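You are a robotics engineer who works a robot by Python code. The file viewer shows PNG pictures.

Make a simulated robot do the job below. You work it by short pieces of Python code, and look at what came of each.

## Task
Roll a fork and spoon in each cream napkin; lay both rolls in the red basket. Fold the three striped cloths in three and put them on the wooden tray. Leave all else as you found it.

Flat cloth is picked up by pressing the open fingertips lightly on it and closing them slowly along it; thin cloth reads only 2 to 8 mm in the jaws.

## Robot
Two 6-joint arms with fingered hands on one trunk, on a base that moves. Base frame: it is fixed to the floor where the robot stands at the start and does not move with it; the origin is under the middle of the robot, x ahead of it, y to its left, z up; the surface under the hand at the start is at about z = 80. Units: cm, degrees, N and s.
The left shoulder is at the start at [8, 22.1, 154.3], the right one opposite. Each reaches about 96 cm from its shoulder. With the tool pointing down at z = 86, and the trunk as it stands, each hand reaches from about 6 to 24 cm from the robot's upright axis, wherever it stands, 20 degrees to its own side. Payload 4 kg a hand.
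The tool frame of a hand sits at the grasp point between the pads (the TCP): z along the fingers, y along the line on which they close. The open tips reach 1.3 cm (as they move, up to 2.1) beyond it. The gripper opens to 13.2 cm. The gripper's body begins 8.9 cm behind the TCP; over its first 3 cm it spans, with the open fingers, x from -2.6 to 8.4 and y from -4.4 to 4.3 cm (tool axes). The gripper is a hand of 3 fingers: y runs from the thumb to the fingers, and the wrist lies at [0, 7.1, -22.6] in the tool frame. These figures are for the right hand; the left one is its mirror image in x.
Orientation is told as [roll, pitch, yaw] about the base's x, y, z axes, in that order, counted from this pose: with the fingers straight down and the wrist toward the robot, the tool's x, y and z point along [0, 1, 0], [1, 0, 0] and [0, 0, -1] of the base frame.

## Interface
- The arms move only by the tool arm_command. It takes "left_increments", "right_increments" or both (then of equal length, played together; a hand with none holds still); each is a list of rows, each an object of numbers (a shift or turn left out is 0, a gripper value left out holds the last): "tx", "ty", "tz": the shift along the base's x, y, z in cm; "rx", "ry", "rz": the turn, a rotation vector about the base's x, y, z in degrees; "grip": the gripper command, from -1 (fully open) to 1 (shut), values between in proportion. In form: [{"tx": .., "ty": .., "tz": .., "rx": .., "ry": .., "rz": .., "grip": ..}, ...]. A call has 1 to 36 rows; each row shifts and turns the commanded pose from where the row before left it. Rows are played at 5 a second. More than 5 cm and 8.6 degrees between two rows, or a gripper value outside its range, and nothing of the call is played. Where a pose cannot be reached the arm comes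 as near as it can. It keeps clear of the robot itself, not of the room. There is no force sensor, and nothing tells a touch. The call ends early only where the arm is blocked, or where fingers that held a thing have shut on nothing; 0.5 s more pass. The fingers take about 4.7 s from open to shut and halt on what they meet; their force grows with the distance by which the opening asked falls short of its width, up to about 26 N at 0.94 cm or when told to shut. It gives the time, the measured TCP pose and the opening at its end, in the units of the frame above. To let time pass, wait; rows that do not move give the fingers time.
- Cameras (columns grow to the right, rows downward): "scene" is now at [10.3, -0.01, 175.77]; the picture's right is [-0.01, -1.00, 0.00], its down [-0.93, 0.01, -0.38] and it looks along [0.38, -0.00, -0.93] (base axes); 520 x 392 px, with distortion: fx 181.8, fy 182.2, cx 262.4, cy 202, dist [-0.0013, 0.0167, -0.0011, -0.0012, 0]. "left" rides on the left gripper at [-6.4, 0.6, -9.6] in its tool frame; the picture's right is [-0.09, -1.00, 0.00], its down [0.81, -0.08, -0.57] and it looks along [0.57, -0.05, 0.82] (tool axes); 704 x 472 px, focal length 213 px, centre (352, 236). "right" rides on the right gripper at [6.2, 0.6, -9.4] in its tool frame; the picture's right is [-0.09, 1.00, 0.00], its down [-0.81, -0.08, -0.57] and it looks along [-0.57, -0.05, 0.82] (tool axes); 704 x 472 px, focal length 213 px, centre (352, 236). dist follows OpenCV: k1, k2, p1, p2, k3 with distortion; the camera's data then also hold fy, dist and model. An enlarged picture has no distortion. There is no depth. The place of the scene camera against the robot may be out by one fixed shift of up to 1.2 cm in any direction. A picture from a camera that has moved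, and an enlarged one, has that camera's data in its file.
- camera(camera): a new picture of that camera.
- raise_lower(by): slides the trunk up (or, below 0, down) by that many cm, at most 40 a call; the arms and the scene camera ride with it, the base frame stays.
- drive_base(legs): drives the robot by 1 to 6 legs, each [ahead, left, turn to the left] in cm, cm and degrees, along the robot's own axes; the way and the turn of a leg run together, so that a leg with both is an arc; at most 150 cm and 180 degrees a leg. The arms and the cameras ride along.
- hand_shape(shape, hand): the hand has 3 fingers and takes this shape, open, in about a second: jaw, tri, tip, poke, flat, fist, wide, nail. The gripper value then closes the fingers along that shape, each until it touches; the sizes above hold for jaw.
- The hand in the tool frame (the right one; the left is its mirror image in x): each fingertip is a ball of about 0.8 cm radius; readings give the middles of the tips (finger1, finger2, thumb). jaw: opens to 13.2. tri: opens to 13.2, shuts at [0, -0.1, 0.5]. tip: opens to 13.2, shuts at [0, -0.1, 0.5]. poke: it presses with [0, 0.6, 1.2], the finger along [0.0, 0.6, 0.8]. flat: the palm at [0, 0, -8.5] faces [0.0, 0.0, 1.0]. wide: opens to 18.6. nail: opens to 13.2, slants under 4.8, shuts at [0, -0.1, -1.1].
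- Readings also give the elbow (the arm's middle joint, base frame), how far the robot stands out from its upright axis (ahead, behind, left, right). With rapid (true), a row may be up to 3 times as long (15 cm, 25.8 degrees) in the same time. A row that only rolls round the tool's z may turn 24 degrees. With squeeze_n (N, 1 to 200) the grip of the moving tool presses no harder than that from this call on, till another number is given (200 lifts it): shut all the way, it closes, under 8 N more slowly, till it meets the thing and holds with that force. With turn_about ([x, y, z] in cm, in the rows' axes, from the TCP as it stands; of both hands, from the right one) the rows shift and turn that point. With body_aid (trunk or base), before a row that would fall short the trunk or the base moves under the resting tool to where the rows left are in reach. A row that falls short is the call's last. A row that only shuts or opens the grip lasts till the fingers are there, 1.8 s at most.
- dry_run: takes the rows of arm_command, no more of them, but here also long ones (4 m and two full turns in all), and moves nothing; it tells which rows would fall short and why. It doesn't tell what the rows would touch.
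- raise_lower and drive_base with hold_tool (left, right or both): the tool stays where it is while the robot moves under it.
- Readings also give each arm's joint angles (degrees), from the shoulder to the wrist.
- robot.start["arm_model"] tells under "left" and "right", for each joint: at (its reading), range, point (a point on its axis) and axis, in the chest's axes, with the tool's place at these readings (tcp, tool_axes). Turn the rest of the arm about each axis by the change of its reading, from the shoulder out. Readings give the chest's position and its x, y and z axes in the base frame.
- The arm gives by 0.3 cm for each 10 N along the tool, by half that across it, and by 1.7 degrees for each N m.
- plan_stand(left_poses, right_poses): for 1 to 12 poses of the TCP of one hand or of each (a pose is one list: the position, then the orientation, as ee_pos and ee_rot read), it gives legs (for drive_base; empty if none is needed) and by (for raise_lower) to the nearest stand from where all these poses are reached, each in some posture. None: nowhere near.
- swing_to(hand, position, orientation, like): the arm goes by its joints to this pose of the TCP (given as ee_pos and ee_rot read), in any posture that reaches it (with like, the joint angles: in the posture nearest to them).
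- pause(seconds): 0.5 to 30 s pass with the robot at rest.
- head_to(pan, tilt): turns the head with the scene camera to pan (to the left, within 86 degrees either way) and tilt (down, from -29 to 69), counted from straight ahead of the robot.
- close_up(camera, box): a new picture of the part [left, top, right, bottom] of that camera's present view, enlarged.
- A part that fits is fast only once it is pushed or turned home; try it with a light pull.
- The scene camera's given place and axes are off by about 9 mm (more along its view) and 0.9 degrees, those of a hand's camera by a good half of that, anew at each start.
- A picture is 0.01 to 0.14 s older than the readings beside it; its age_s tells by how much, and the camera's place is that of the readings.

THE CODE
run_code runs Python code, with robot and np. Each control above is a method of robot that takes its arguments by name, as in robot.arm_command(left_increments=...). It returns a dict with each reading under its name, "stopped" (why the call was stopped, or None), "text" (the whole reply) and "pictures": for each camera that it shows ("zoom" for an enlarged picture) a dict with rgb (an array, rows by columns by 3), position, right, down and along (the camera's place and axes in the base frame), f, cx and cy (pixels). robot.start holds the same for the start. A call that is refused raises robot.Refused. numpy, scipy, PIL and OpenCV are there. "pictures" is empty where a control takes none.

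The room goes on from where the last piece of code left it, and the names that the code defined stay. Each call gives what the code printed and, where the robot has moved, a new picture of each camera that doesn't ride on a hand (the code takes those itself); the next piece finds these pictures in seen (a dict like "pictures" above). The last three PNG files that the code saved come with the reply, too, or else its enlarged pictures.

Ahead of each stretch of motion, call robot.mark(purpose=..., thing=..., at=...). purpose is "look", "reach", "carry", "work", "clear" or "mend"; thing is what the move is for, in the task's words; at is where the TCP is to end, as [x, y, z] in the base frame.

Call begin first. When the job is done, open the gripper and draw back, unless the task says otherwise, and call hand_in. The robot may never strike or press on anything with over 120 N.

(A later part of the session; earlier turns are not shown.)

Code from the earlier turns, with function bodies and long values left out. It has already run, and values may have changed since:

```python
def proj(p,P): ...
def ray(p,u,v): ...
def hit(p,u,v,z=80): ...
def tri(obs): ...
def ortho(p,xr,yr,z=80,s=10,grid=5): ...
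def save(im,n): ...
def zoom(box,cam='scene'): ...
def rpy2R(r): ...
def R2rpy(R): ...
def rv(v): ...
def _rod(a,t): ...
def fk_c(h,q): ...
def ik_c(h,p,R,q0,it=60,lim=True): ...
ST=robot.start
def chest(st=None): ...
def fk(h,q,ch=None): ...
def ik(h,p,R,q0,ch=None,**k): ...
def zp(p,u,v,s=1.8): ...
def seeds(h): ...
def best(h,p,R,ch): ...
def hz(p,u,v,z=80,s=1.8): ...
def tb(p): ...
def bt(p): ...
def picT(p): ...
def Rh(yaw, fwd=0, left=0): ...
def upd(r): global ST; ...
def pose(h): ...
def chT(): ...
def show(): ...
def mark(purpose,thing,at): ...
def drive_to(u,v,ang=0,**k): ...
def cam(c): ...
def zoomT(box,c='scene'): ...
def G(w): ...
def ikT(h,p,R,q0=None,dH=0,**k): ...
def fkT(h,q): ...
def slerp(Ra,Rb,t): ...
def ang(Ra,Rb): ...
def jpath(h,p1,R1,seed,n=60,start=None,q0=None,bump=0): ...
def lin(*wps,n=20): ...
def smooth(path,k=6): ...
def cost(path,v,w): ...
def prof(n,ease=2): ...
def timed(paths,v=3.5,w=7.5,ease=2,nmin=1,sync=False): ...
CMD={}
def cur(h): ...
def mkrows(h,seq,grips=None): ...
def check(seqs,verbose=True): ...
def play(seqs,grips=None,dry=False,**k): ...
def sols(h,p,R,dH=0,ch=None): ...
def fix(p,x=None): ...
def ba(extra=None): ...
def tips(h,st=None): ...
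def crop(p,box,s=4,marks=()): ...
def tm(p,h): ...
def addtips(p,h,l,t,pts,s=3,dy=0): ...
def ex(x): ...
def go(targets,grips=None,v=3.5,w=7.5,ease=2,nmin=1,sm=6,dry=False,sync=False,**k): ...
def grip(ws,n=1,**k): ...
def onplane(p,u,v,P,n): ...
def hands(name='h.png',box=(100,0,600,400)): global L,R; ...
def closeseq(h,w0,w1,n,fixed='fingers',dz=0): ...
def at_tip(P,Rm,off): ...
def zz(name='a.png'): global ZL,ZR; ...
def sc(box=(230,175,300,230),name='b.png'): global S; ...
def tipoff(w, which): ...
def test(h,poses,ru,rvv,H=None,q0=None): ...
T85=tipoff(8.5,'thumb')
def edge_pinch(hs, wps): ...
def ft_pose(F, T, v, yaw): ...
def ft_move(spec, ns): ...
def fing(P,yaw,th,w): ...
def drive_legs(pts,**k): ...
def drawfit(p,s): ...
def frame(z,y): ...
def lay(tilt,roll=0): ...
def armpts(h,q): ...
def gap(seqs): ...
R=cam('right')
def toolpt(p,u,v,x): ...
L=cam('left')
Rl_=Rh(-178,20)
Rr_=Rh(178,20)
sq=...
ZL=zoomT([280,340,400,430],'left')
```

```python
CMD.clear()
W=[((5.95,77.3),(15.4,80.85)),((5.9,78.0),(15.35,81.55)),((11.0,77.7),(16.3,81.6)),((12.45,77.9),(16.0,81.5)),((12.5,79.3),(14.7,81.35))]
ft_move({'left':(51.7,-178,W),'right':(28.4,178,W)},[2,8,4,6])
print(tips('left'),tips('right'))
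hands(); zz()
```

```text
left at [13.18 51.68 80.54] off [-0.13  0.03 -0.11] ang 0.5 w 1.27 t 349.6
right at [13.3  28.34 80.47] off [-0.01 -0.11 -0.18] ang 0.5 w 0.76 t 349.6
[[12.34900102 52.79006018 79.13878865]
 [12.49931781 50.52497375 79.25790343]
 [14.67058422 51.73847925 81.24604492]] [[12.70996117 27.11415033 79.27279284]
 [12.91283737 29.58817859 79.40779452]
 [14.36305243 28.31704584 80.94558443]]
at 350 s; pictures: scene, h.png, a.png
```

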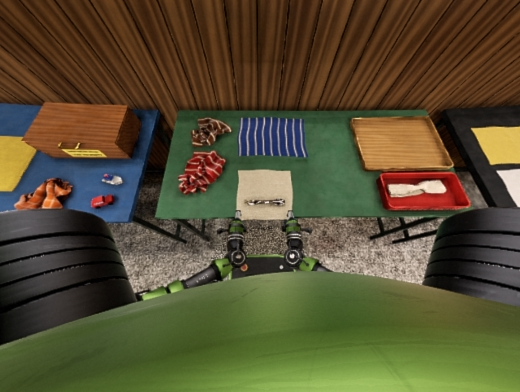

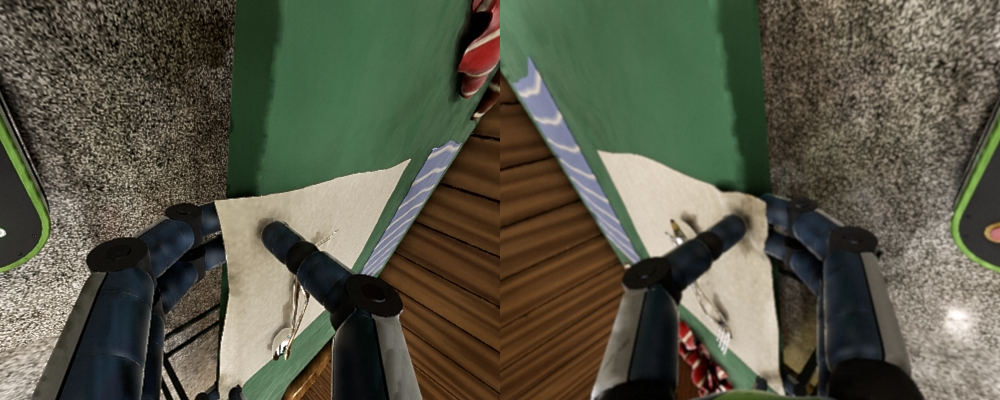

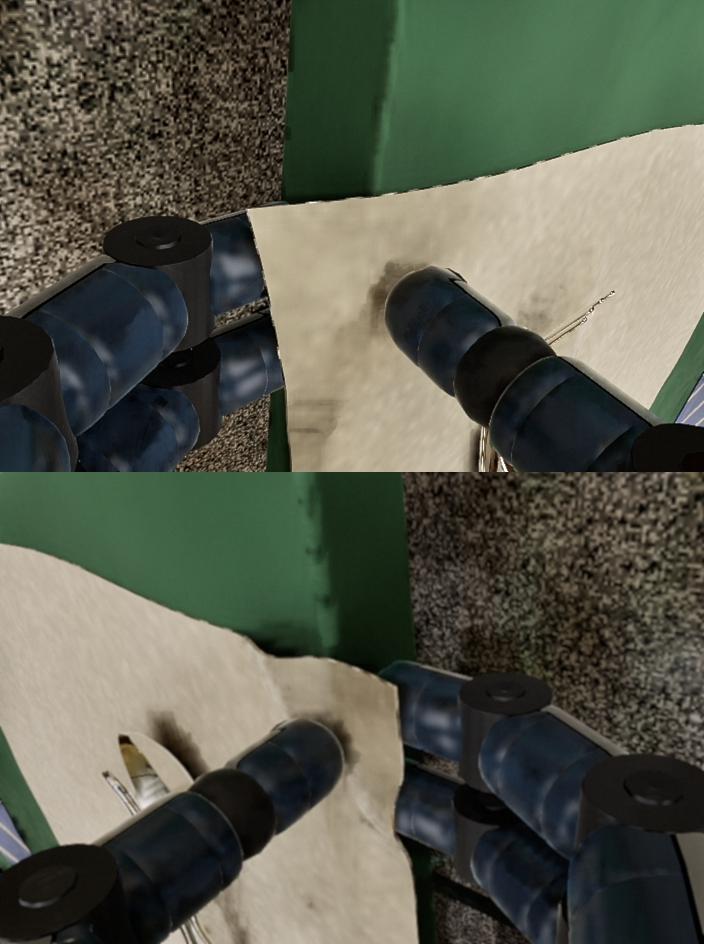

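```python
W=[((12.5,79.3),(14.7,81.35)),((12.55,79.85),(13.7,81.15))]
ft_move({'left':(51.7,-178,W),'right':(28.4,178,W)},[3])
grip({'left':0,'right':0},n=2)
print(ST['left_fingertips'],ST['right_fingertips'])
mark('work','cream napkin',[24,28.4,83])
go({'left':[([14.2,51.7,84.0],Rh(-178,22))],'right':[([14.2,28.4,84.0],Rh(178,22))]},v=0.7,w=5,ease=1)
hands(); zz(); sc((222,155,305,225))
```

```text
left at [12.72 51.7  80.74] off [-0.09  0.04 -0.06] ang 0.6 w 0.0 t 350.8
right at [12.86 28.32 80.59] off [ 0.04 -0.11 -0.21] ang 0.6 w 0.44 t 350.8
left at [12.73 51.68 80.78] off [-0.08  0.01 -0.02] ang 0.6 w 0.0 t 351.4
right at [12.86 28.34 80.6 ] off [ 0.05 -0.09 -0.2 ] ang 0.6 w 0.44 t 351.4
[[-1.11, 0.26, 0.49], [1.26, 0.29, 0.47], [-0.07, -0.53, 0.35]] [[1.16, 0.49, 0.32], [-1.23, 0.53, 0.33], [0.02, -0.33, 0.03]]
left at [14.13 51.71 83.94] off [-0.07  0.01 -0.06] ang 0.7 w 0.0 t 353.2
right at [14.17 28.33 83.78] off [-0.03 -0.07 -0.22] ang 0.5 w 0.41 t 353.2
at 353 s; pictures: scene, h.png, a.png, b.png
```

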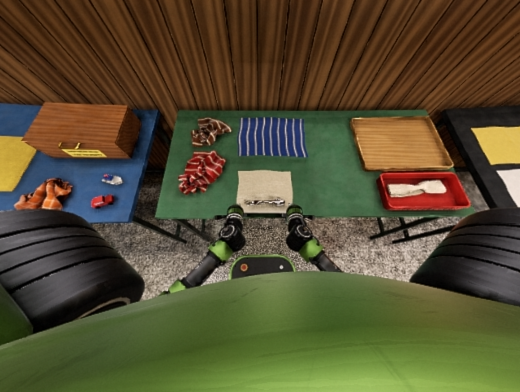

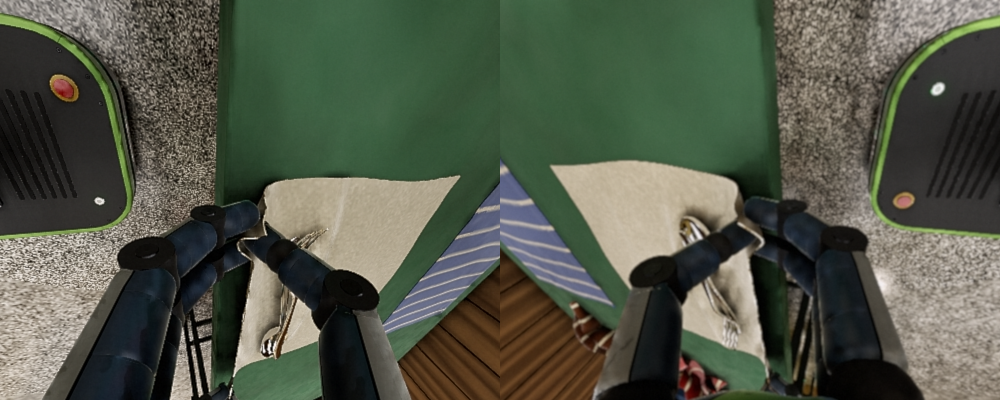

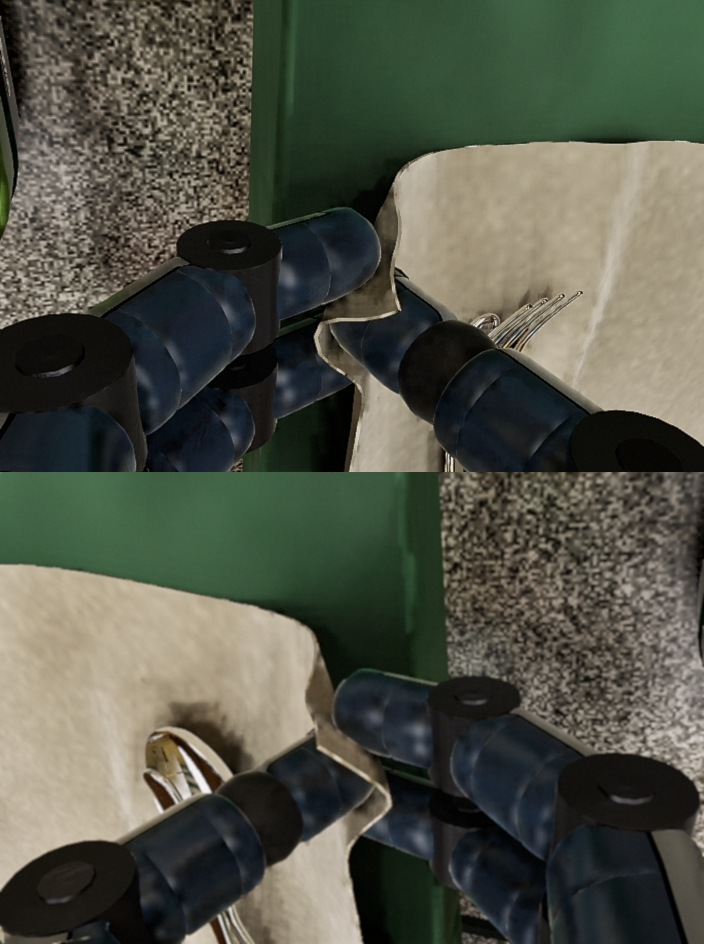

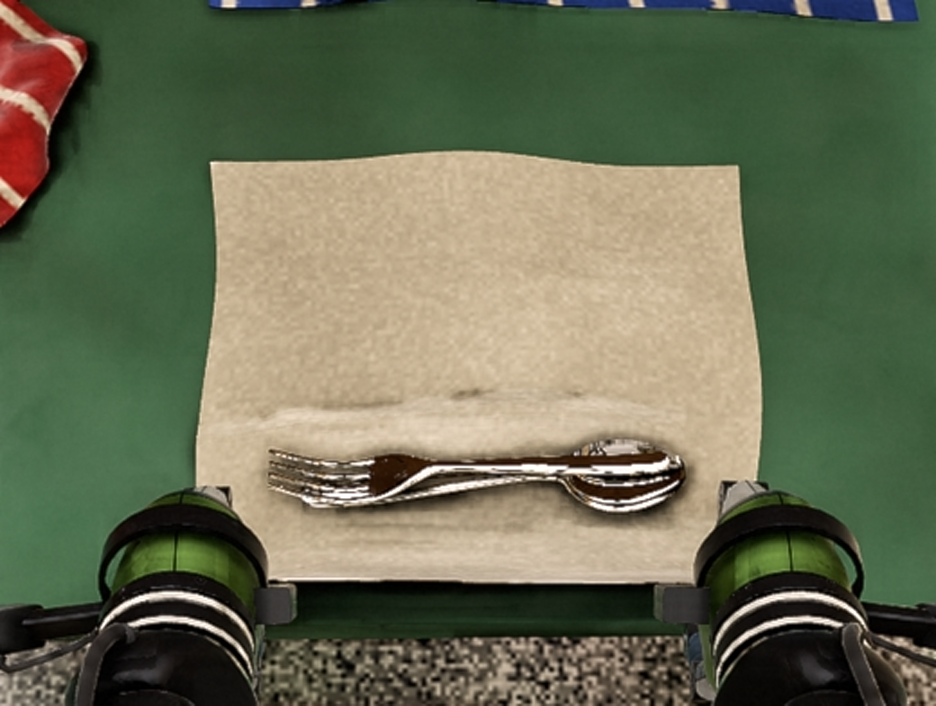

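```python
show()
sc((222,155,305,225),'b.png')
hands('h.png')
```

```text
left [14.13 51.71 83.94] [   0.5   21.4 -178. ] w 0.0 jaw q [-38.7, -31.2, 0.0, 112.7, -56.5, -42.7, -109.5]
right [14.17 28.33 83.78] [ -0.7  21.5 178. ] w 0.41 jaw q [-38.9, -31.2, 0.0, 112.4, -57.2, -42.8, -108.4]
robot [-21.89  40.03] 0.1 H 145.22 t 353.2
at 353 s; pictures: b.png, h.png
```

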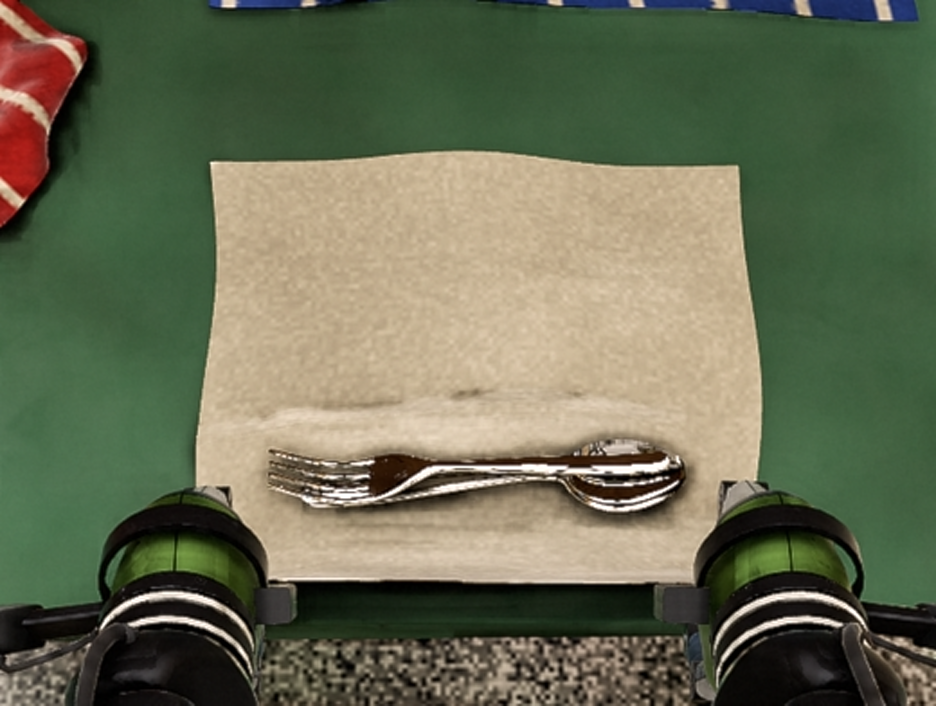

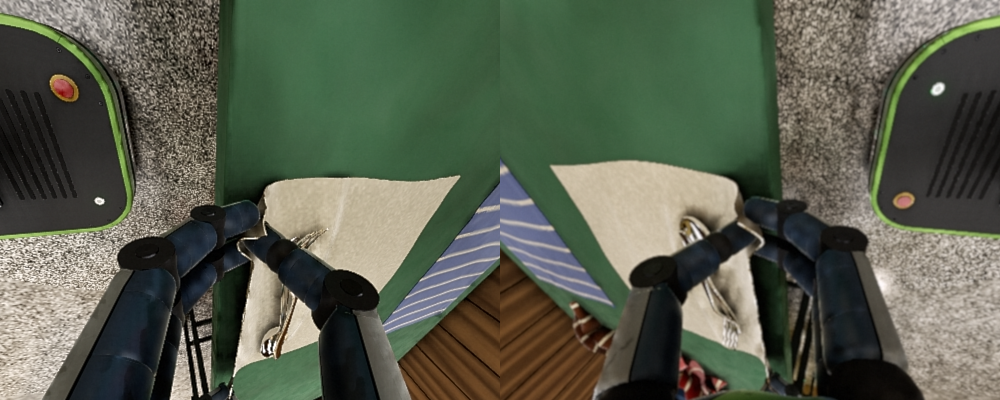

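```python
mark('work','cream napkin',[24.3,28.5,83])
arc=[(15.6,85.4,12),(18,86.6,0),(21,86.4,-14),(23.2,84.9,-27),(24.4,83.0,-35)]
T={'left':[(np.array([u,51.5,z]),Rh(-178,f)) for u,z,f in arc],'right':[(np.array([u,28.6,z]),Rh(178,f)) for u,z,f in arc]}
sq=go(T,v=1.2,w=5,dry=True); print(len(sq['left']),gap(sq))
go(T,v=1.2,w=5)
sc((222,155,305,225),'b.png'); hands('h.png')
```

```text
left n 14 err 0.01 margin 6.9 jump 11.1 [ -13.   15.    0.   74.   -2.  -84. -165.] zmin 83.0
right n 14 err 0.01 margin 7.2 jump 11.1 [ -13.   15.    0.   74.   -2.  -84. -165.] zmin 83.0
14 22.4
left at [24.32 51.5  82.89] off [-0.08  0.   -0.11] ang 0.5 w 0.0 t 357.3
right at [24.34 28.51 82.81] off [-0.06 -0.09 -0.19] ang 0.7 w 0.41 t 357.3
at 357 s; pictures: scene, b.png, h.png
```

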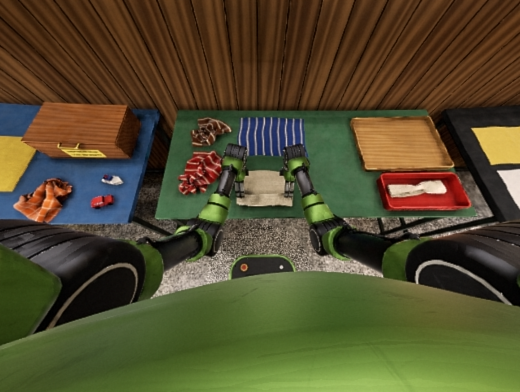

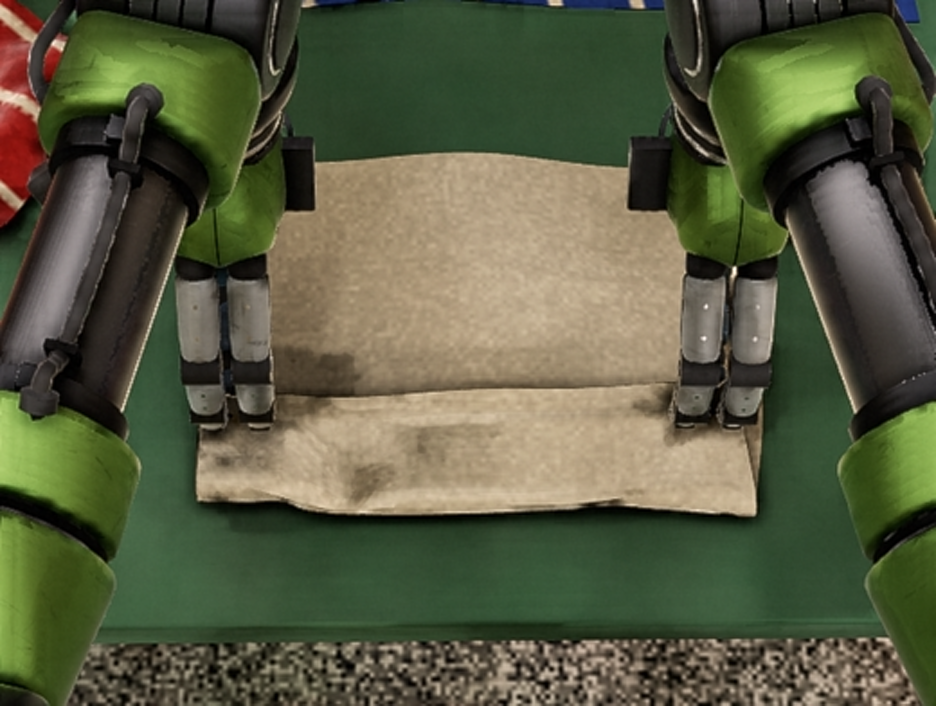

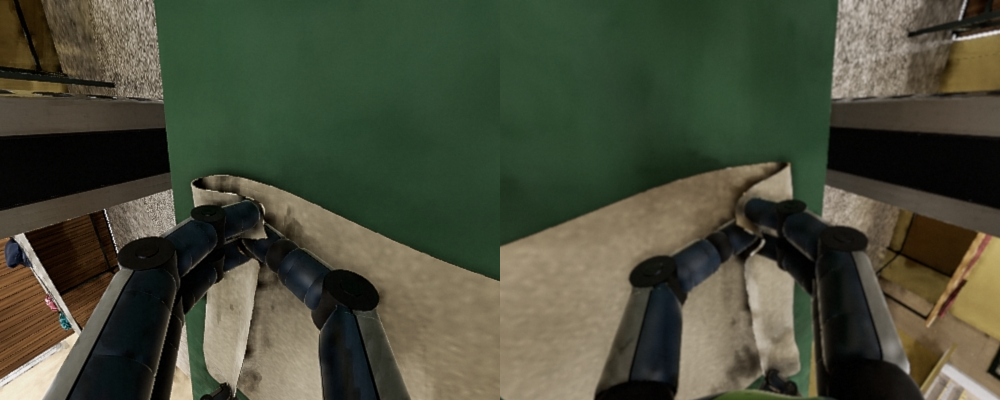

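```python
def P2(u,z,f,vl=51.5,vr=28.6,yl=-178,yr=178): return {'left':(np.array([u,vl,z]),Rh(yl,f)),'right':(np.array([u,vr,z]),Rh(yr,f))}
def seqs(lst): return {h:[d[h] for d in lst] for h in ('left','right')}
mark('clear','cream napkin',[29,28.6,85])
play(seqs([P2(24.5,82.6,-36),P2(24.5,82.6,-36),P2(24.5,82.7,-36),P2(24.6,82.8,-36),P2(24.8,82.9,-36)]),{h:[0,1.0,1.6,2.0,2.0] for h in('left','right')})
go({h:[P2(27,84,-32)[h],P2(30,85.5,-22)[h]] for h in('left','right')},grips={'left':2.2,'right':2.2},v=1.3,w=5)
sc((222,155,305,225),'b.png'); hands('h.png')
```

```text
left at [24.78 51.49 82.69] off [-0.02 -0.01 -0.21] ang 0.5 w 1.91 t 359.4
right at [24.78 28.42 82.71] off [-0.02 -0.18 -0.19] ang 0.8 w 2.07 t 359.4
left at [29.97 51.52 85.34] off [-0.03  0.02 -0.16] ang 0.6 w 2.07 t 361.3
right at [29.97 28.44 85.27] off [-0.03 -0.16 -0.23] ang 0.8 w 2.23 t 361.3
at 361 s; pictures: scene, b.png, h.png
```

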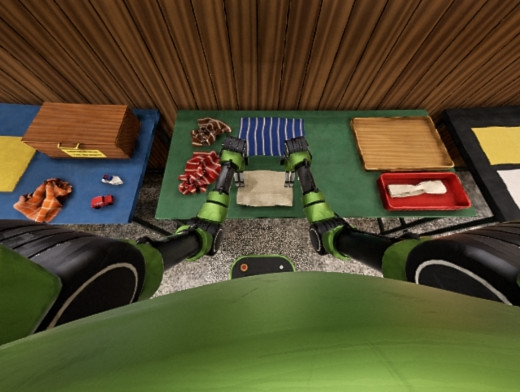

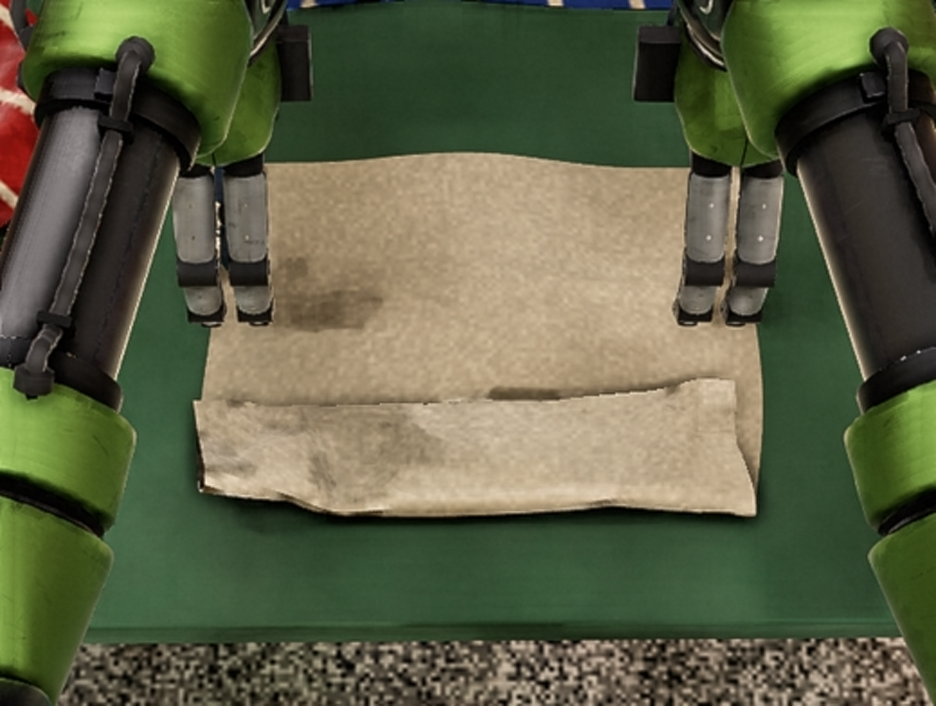

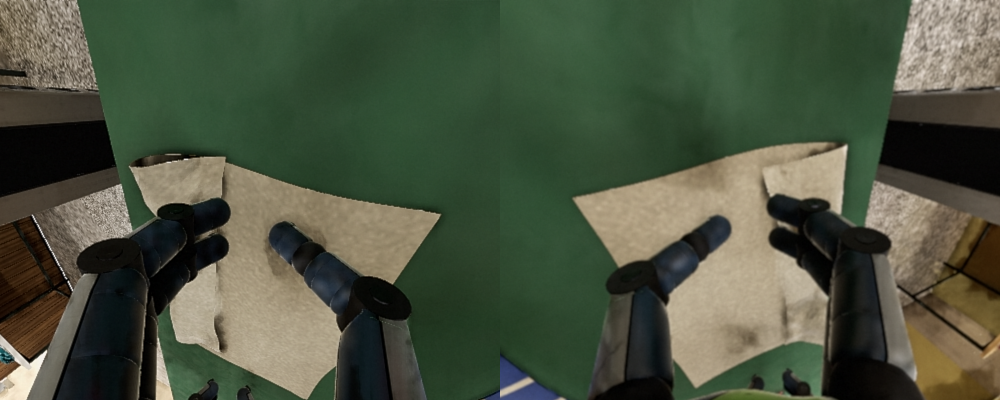

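```python
Sx=fix(S)
for n,(x,y,z) in dict(farL=(211,162,80.2),farR=(739,166,80.2),farM=(465,152,80.2),foldL=(199,492,80.8),foldM=(470,516,80.8),foldR=(756,516,80.8),eL=(194,401,81.5),eM=(470,401,81.5),eR=(733,380,81.5)).items():
    print(n,np.round(hit(Sx,x,y,z),1))
print(L['rgb'].shape)
im=np.vstack([ortho(fix(L),(12,46),(20,60),80.2,20,5),ortho(fix(R),(12,46),(20,60),80.2,20,5)])
save(im,'a.png')
```

```text
farL [31.9 44.5 80.2]
farR [31.5 -4.7 80.2]
farM [32.9 20.8 80.2]
foldL [ 1.4 45.  80.8]
foldM [-0.5 23.1 80.8]
foldR [-0.5  0.  80.8]
eL [ 8.8 45.6 81.5]
eM [ 8.8 22.5 81.5]
eR [10.6  0.2 81.5]
(472, 704, 3)
at 361 s; pictures: a.png
```

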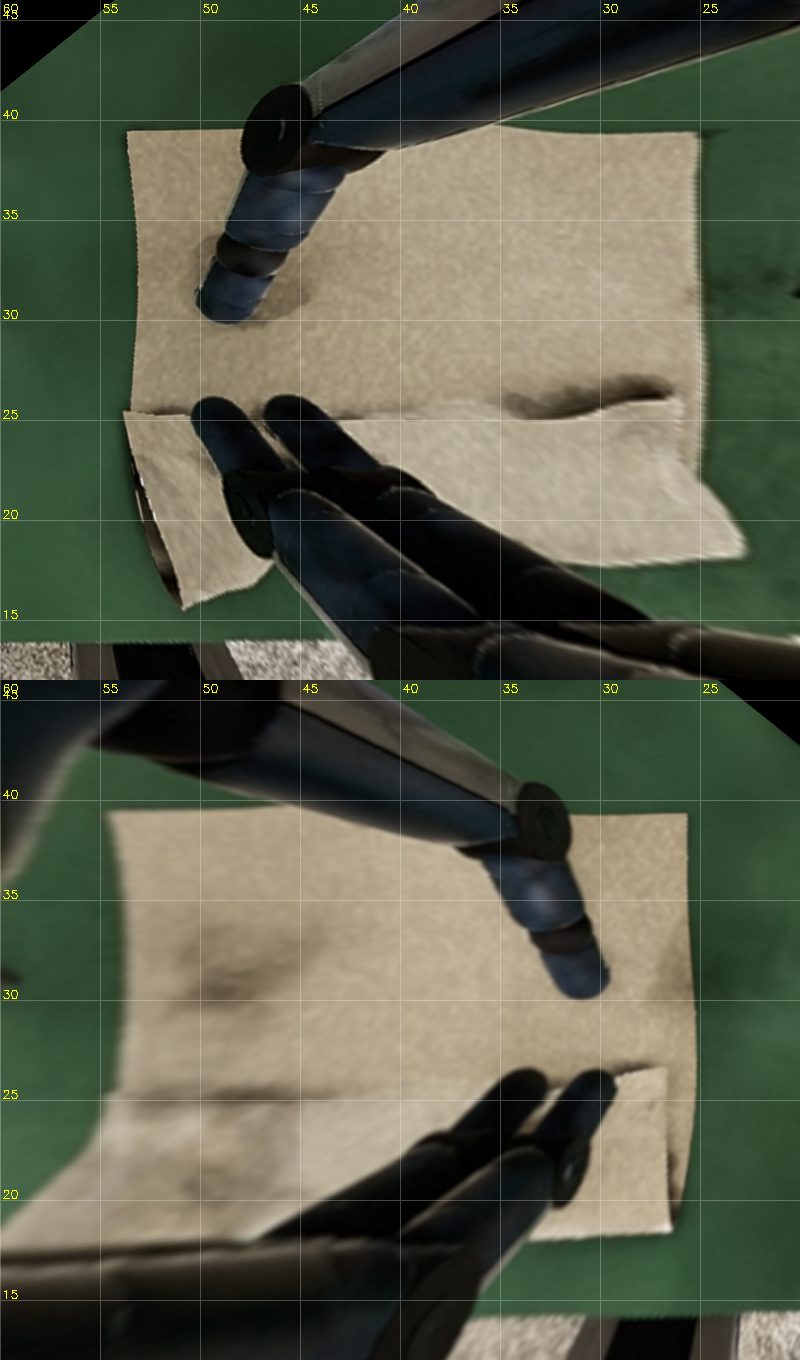

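```python
mark('reach','cream napkin',[37.05,28.3,81.2])
PL=(np.array([37.1,51.2,81.2]),Rh(-178,-3.3)); PR=(np.array([37.05,28.3,81.2]),Rh(178,-2))
up=lambda P,d,du=0:(P[0]+np.array([du,0,d]),P[1])
go({'left':[up(PL,3,-0.8),up(PL,0.8),PL],'right':[up(PR,3,-0.8),up(PR,0.8),PR]},grips={'left':4.6,'right':4.6},v=1.3,w=5,ease=3)
print(tips('left'),tips('right'))
zz()
```

```text
left at [37.24 51.22 81.56] off [0.14 0.02 0.36] ang 0.5 w 4.39 t 364.2
right at [37.12 28.18 81.45] off [ 0.07 -0.12  0.25] ang 0.4 w 4.53 t 364.2
[[34.15762153 52.33736195 81.10357187]
 [34.12254968 49.93526424 81.17904745]
 [40.18231629 51.30563791 80.98028964]] [[33.92403398 27.07600534 81.01128709]
 [34.01020383 29.40457347 81.04657446]
 [40.23654549 28.04047304 81.01193983]]
at 364 s; pictures: scene, a.png
```

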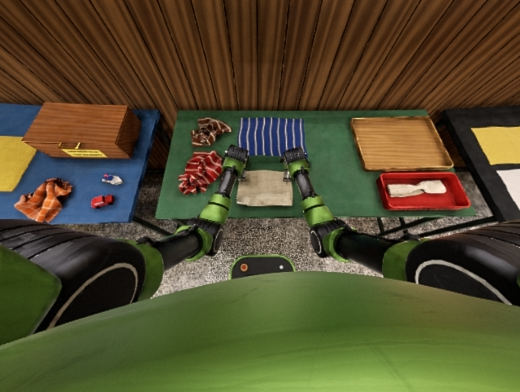

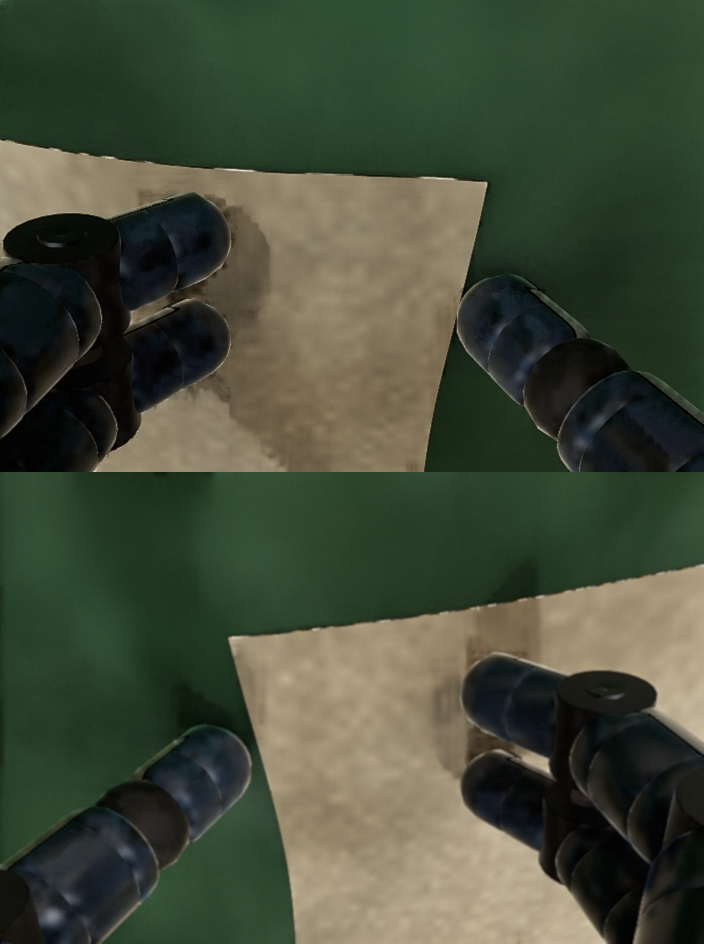

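```python
mark('work','cream napkin',[35,28.3,81.2])
sl,wl=closeseq('left',4.6,0.9,10); sr,wr=closeseq('right',4.6,0.9,10)
play({'left':sl,'right':sr},{'left':wl,'right':wr})
zz()
```

```text
left at [35.27 51.2  81.23] off [ 0.02  0.06 -0.08] ang 0.6 w 0.64 t 366.9
right at [35.14 28.22 81.18] off [-0.06 -0.15 -0.08] ang 0.6 w 0.85 t 366.9
at 367 s; pictures: scene, a.png
```

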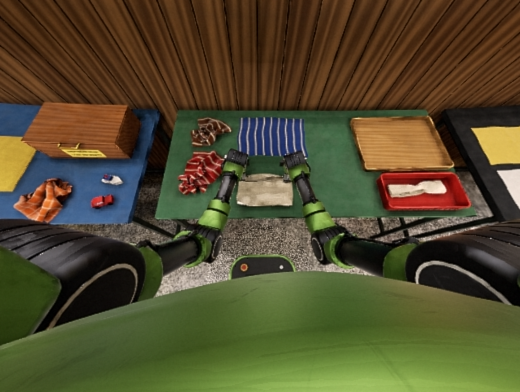

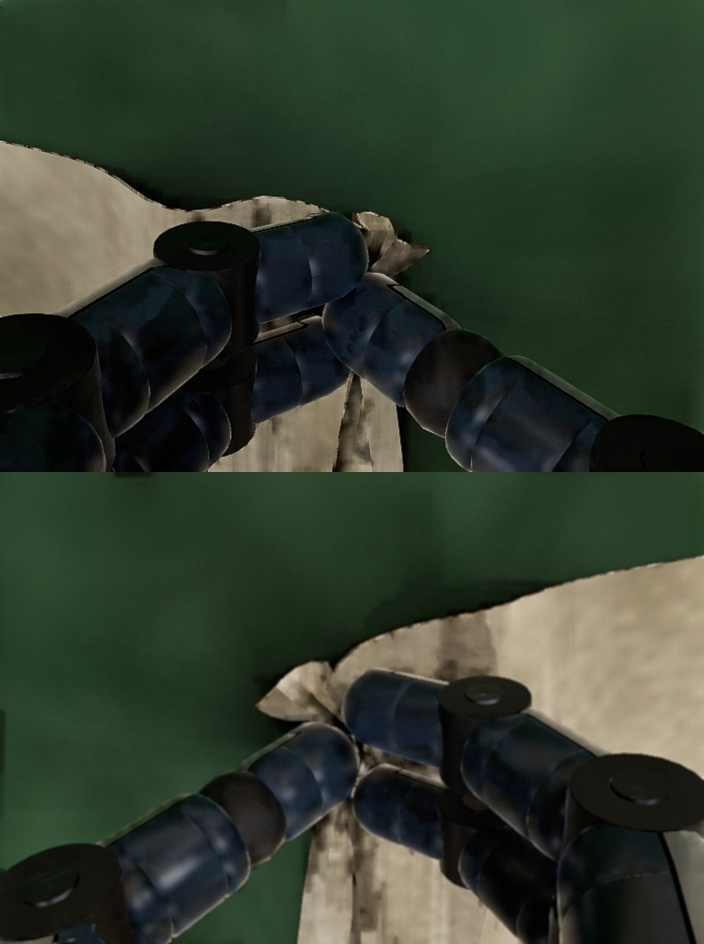

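```python
grip({'left':0,'right':0},2)
zz(); 
a=cur('left'); b=cur('right')
go({'left':[(a[0]+np.array([-0.8,0,2.5]),a[1])],'right':[(b[0]+np.array([-0.8,0,2.5]),b[1])]},v=1.0)
zz(); sc((222,155,305,225),'b.png')
```

```text
left at [35.25 51.18 81.25] off [-0.    0.04 -0.06] ang 0.6 w 0.23 t 368.2
right at [35.13 28.23 81.26] off [-0.08 -0.13 -0.  ] ang 0.6 w 0.28 t 368.2
left at [34.42 51.24 83.63] off [-0.03  0.11 -0.18] ang 0.6 w 0.16 t 369.6
right at [34.34 28.24 83.56] off [-0.06 -0.12 -0.2 ] ang 0.6 w 0.28 t 369.6
at 370 s; pictures: scene, a.png, b.png
```

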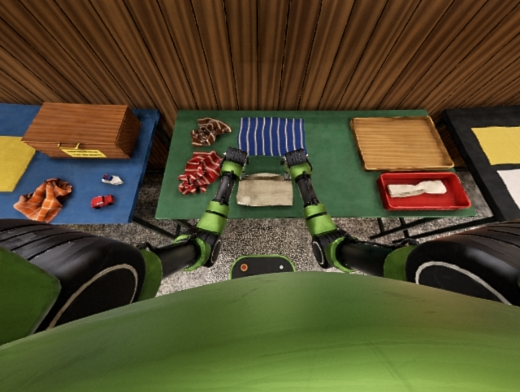

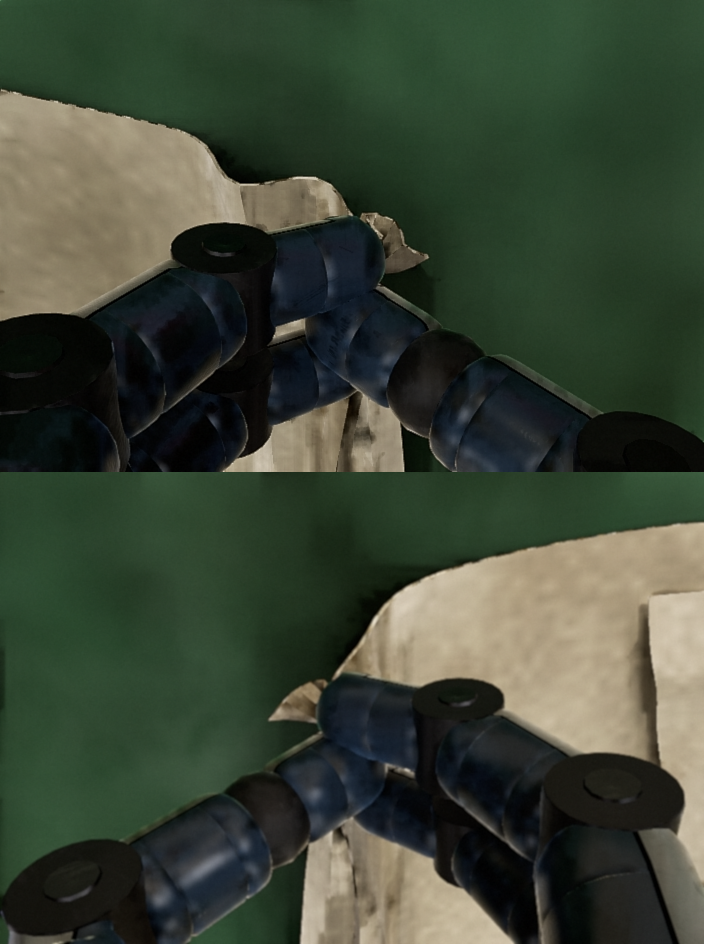

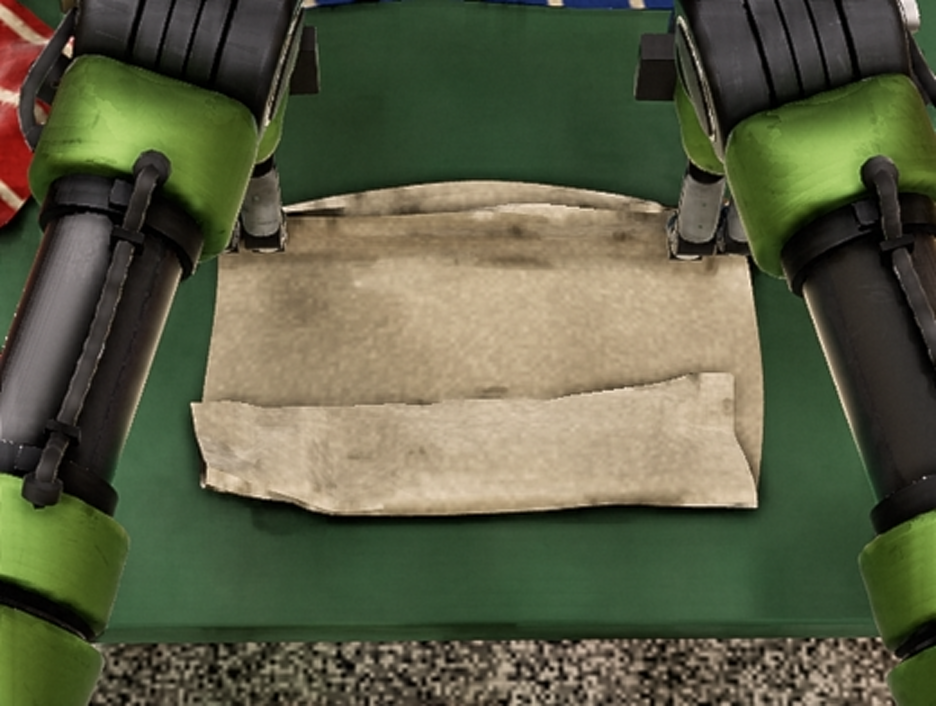

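```python
mark('work','cream napkin',[16.6,28.4,82.8])
arc=[(32,86.8,2),(28.5,89.0,8),(24.5,89.5,15),(20.5,88,23),(17.8,85.3,30),(16.6,82.9,35)]
T={'left':[(np.array([u,51.15,z]),Rh(-178,f)) for u,z,f in arc],'right':[(np.array([u,28.4,z]),Rh(178,f)) for u,z,f in arc]}
sq=go(T,v=1.4,w=5,dry=True); print(len(sq['left']),gap(sq))
go(T,v=1.4,w=5)
sc((222,155,305,225),'b.png'); hands('h.png')
```

```text
left n 19 err 0.01 margin 11.8 jump 10.1 [-43. -30.   0. 103. -86. -42. -80.] zmin 82.9
right n 19 err 0.02 margin 11.8 jump 10.2 [-42. -30.   0. 103. -86. -42. -80.] zmin 82.9
19 22.3
left at [16.49 51.28 82.76] off [-0.11  0.13 -0.14] ang 0.6 w 0.16 t 374.1
right at [16.47 28.26 82.81] off [-0.13 -0.14 -0.09] ang 0.7 w 0.28 t 374.1
at 374 s; pictures: scene, b.png, h.png
```

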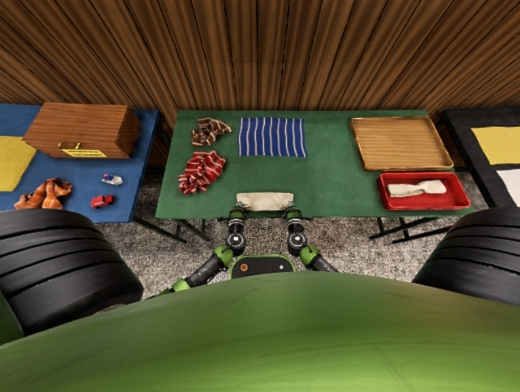

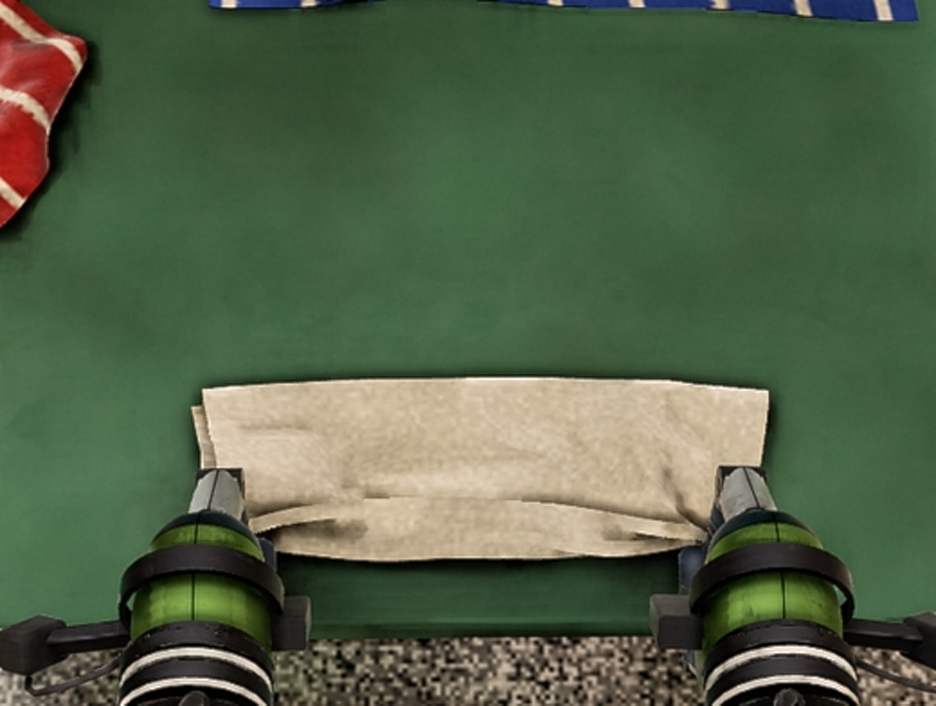

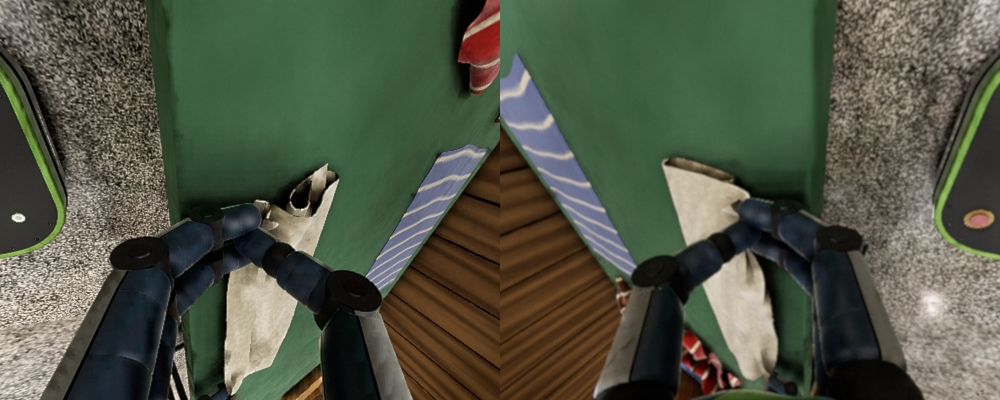

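```python
arc=[(15.2,82.5,38),(13.6,82.2,41)]
T={'left':[(np.array([u,51.3,z]),Rh(-178,f)) for u,z,f in arc],'right':[(np.array([u,28.3,z]),Rh(178,f)) for u,z,f in arc]}
go(T,v=0.8,w=5)
sc((222,155,305,225),'b.png'); hands('h.png')
```

```text
STOPPED: stopped in row 6 (left hand): the held thing left the tool; the commanded pose is now the measured one
t: 376.1
left_ee_pos: [32.33, 42.19, 82.1]
left_ee_rot: [1.5, 40.3, 159.9]
left_gripper_width: 0.05
left_shape: jaw
left_fingertips: [[-1.21, 0.06, 0.27], [1.28, 0.17, 0.36], [-0.04, -0.23, 0.0]]
left_joint angles: [-55.4, -32.1, 0.0, 99.4, -93.7, -55.7, -67.8]
left_elbow: [7.5, 79.0, 111.5]
right_ee_pos: [23.32, 20.77, 82.09]
right_ee_rot: [-1.3, 40.5, 155.1]
right_gripper_width: 0.28
right_shape
at 376 s; pictures: scene, b.png, h.png
```

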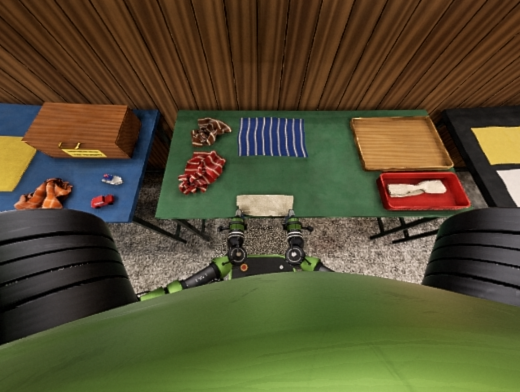

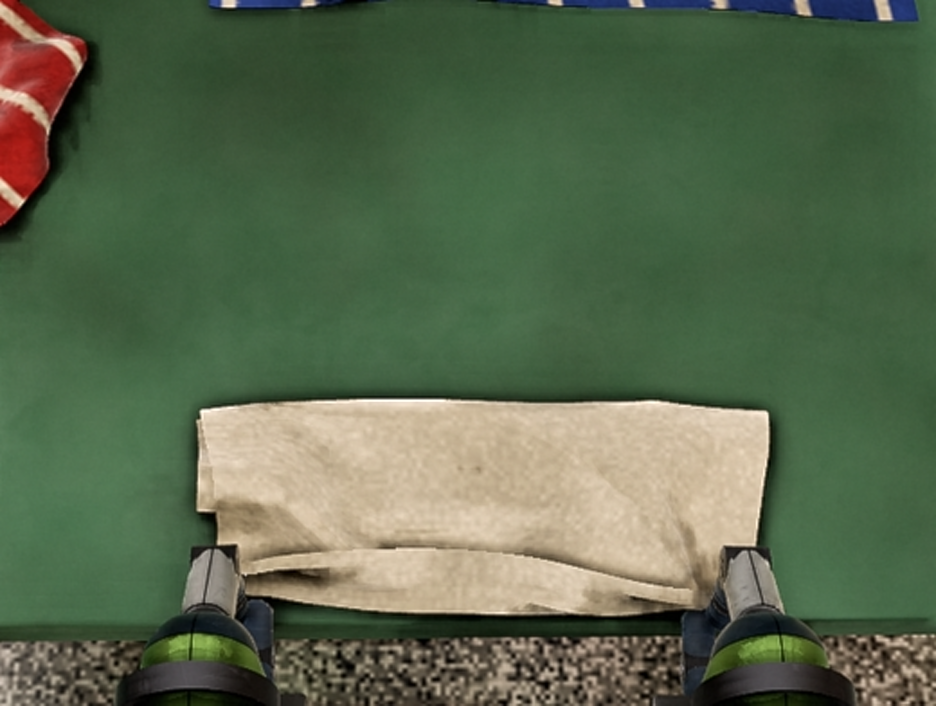

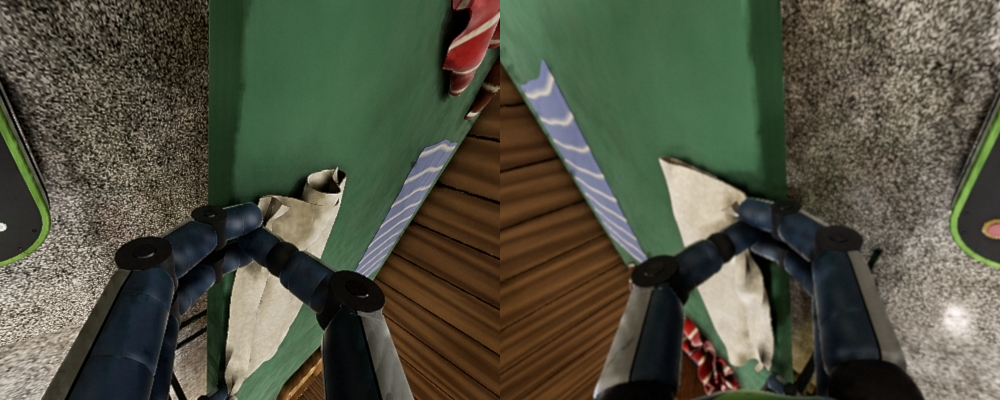

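```python
show(); print(CMD)
zz(); sc((230,180,300,228),'b.png')
save(ortho(fix(S),(8,32),(20,60),80.6,24,2),'c.png')
```

```text
left [13.54 51.4  82.1 ] [   1.5   40.3 -177.4] w 0.05 jaw q [-55.4, -32.1, 0.0, 99.4, -93.7, -55.7, -67.8]
right [13.5  28.16 82.09] [ -1.3  40.5 177.8] w 0.28 jaw q [-54.9, -32.7, 0.0, 99.5, -94.5, -55.4, -67.2]
robot [-21.89  40.03] 0.1 H 145.22 t 376.1
{}
at 376 s; pictures: a.png, b.png, c.png
```

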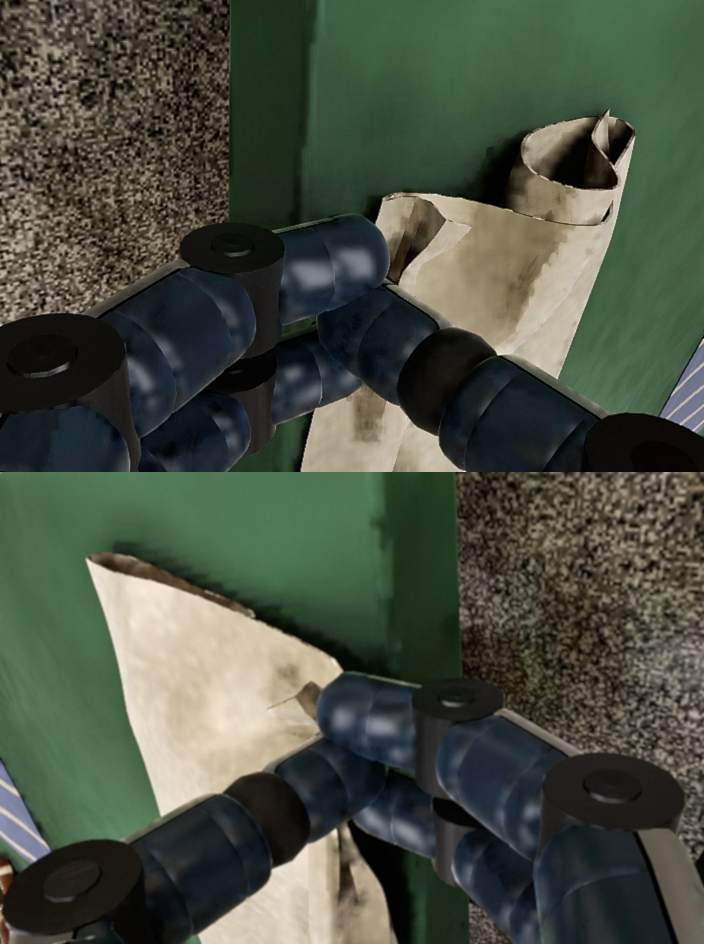

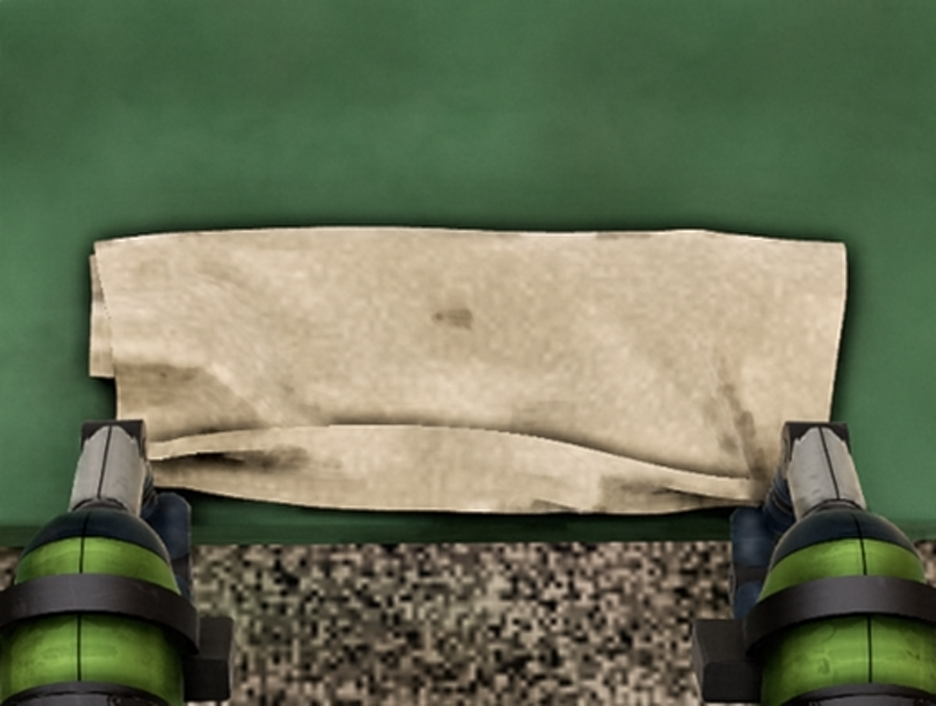

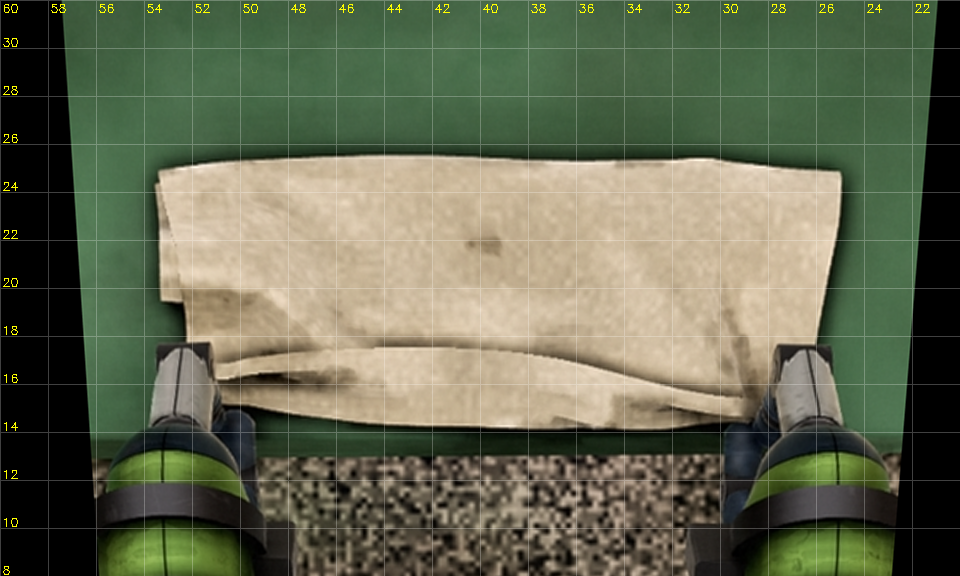

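```python
mark('clear','cream napkin',[12.5,28.2,85])
grip({'right':2.0,'left':2.0},3)
mark('reach','roll of fork and spoon',[22,39.7,84.5])
T={'left':[(np.array([12.3,52,84.5]),Rh(-178,34)),(np.array([13,56,91]),Rh(-175,20)),(np.array([15,60,97]),Rh(-170,10))],
   'right':[(np.array([12.3,28.2,84.5]),Rh(178,34)),(np.array([15,31,88.5]),Rh(178,20)),(np.array([20.5,37.5,88]),Rh(179,4)),(np.array([22,39.7,85]),Rh(179,0))]}
sq=go(T,v=2.2,w=6,dry=True); print(len(sq['left']),gap(sq))
```

```text
right at [13.5  28.16 82.11] off [0.   0.   0.02] ang 0.1 w 1.98 t 377.5
left at [13.54 51.39 82.1 ] off [-0.01 -0.    0.  ] ang 0.0 w 2.05 t 377.5
left n 12 err 0.02 margin 9.6 jump 12.6 [ -10.  -29.    0.  137.  -16.  -61. -158.] zmin 82.6
right n 12 err 0.02 margin 28.9 jump 14.2 [ -37.   -2.    0.   98.  -26.  -65. -138.] zmin 82.7
12 20.2
at 378 s; pictures: scene
```

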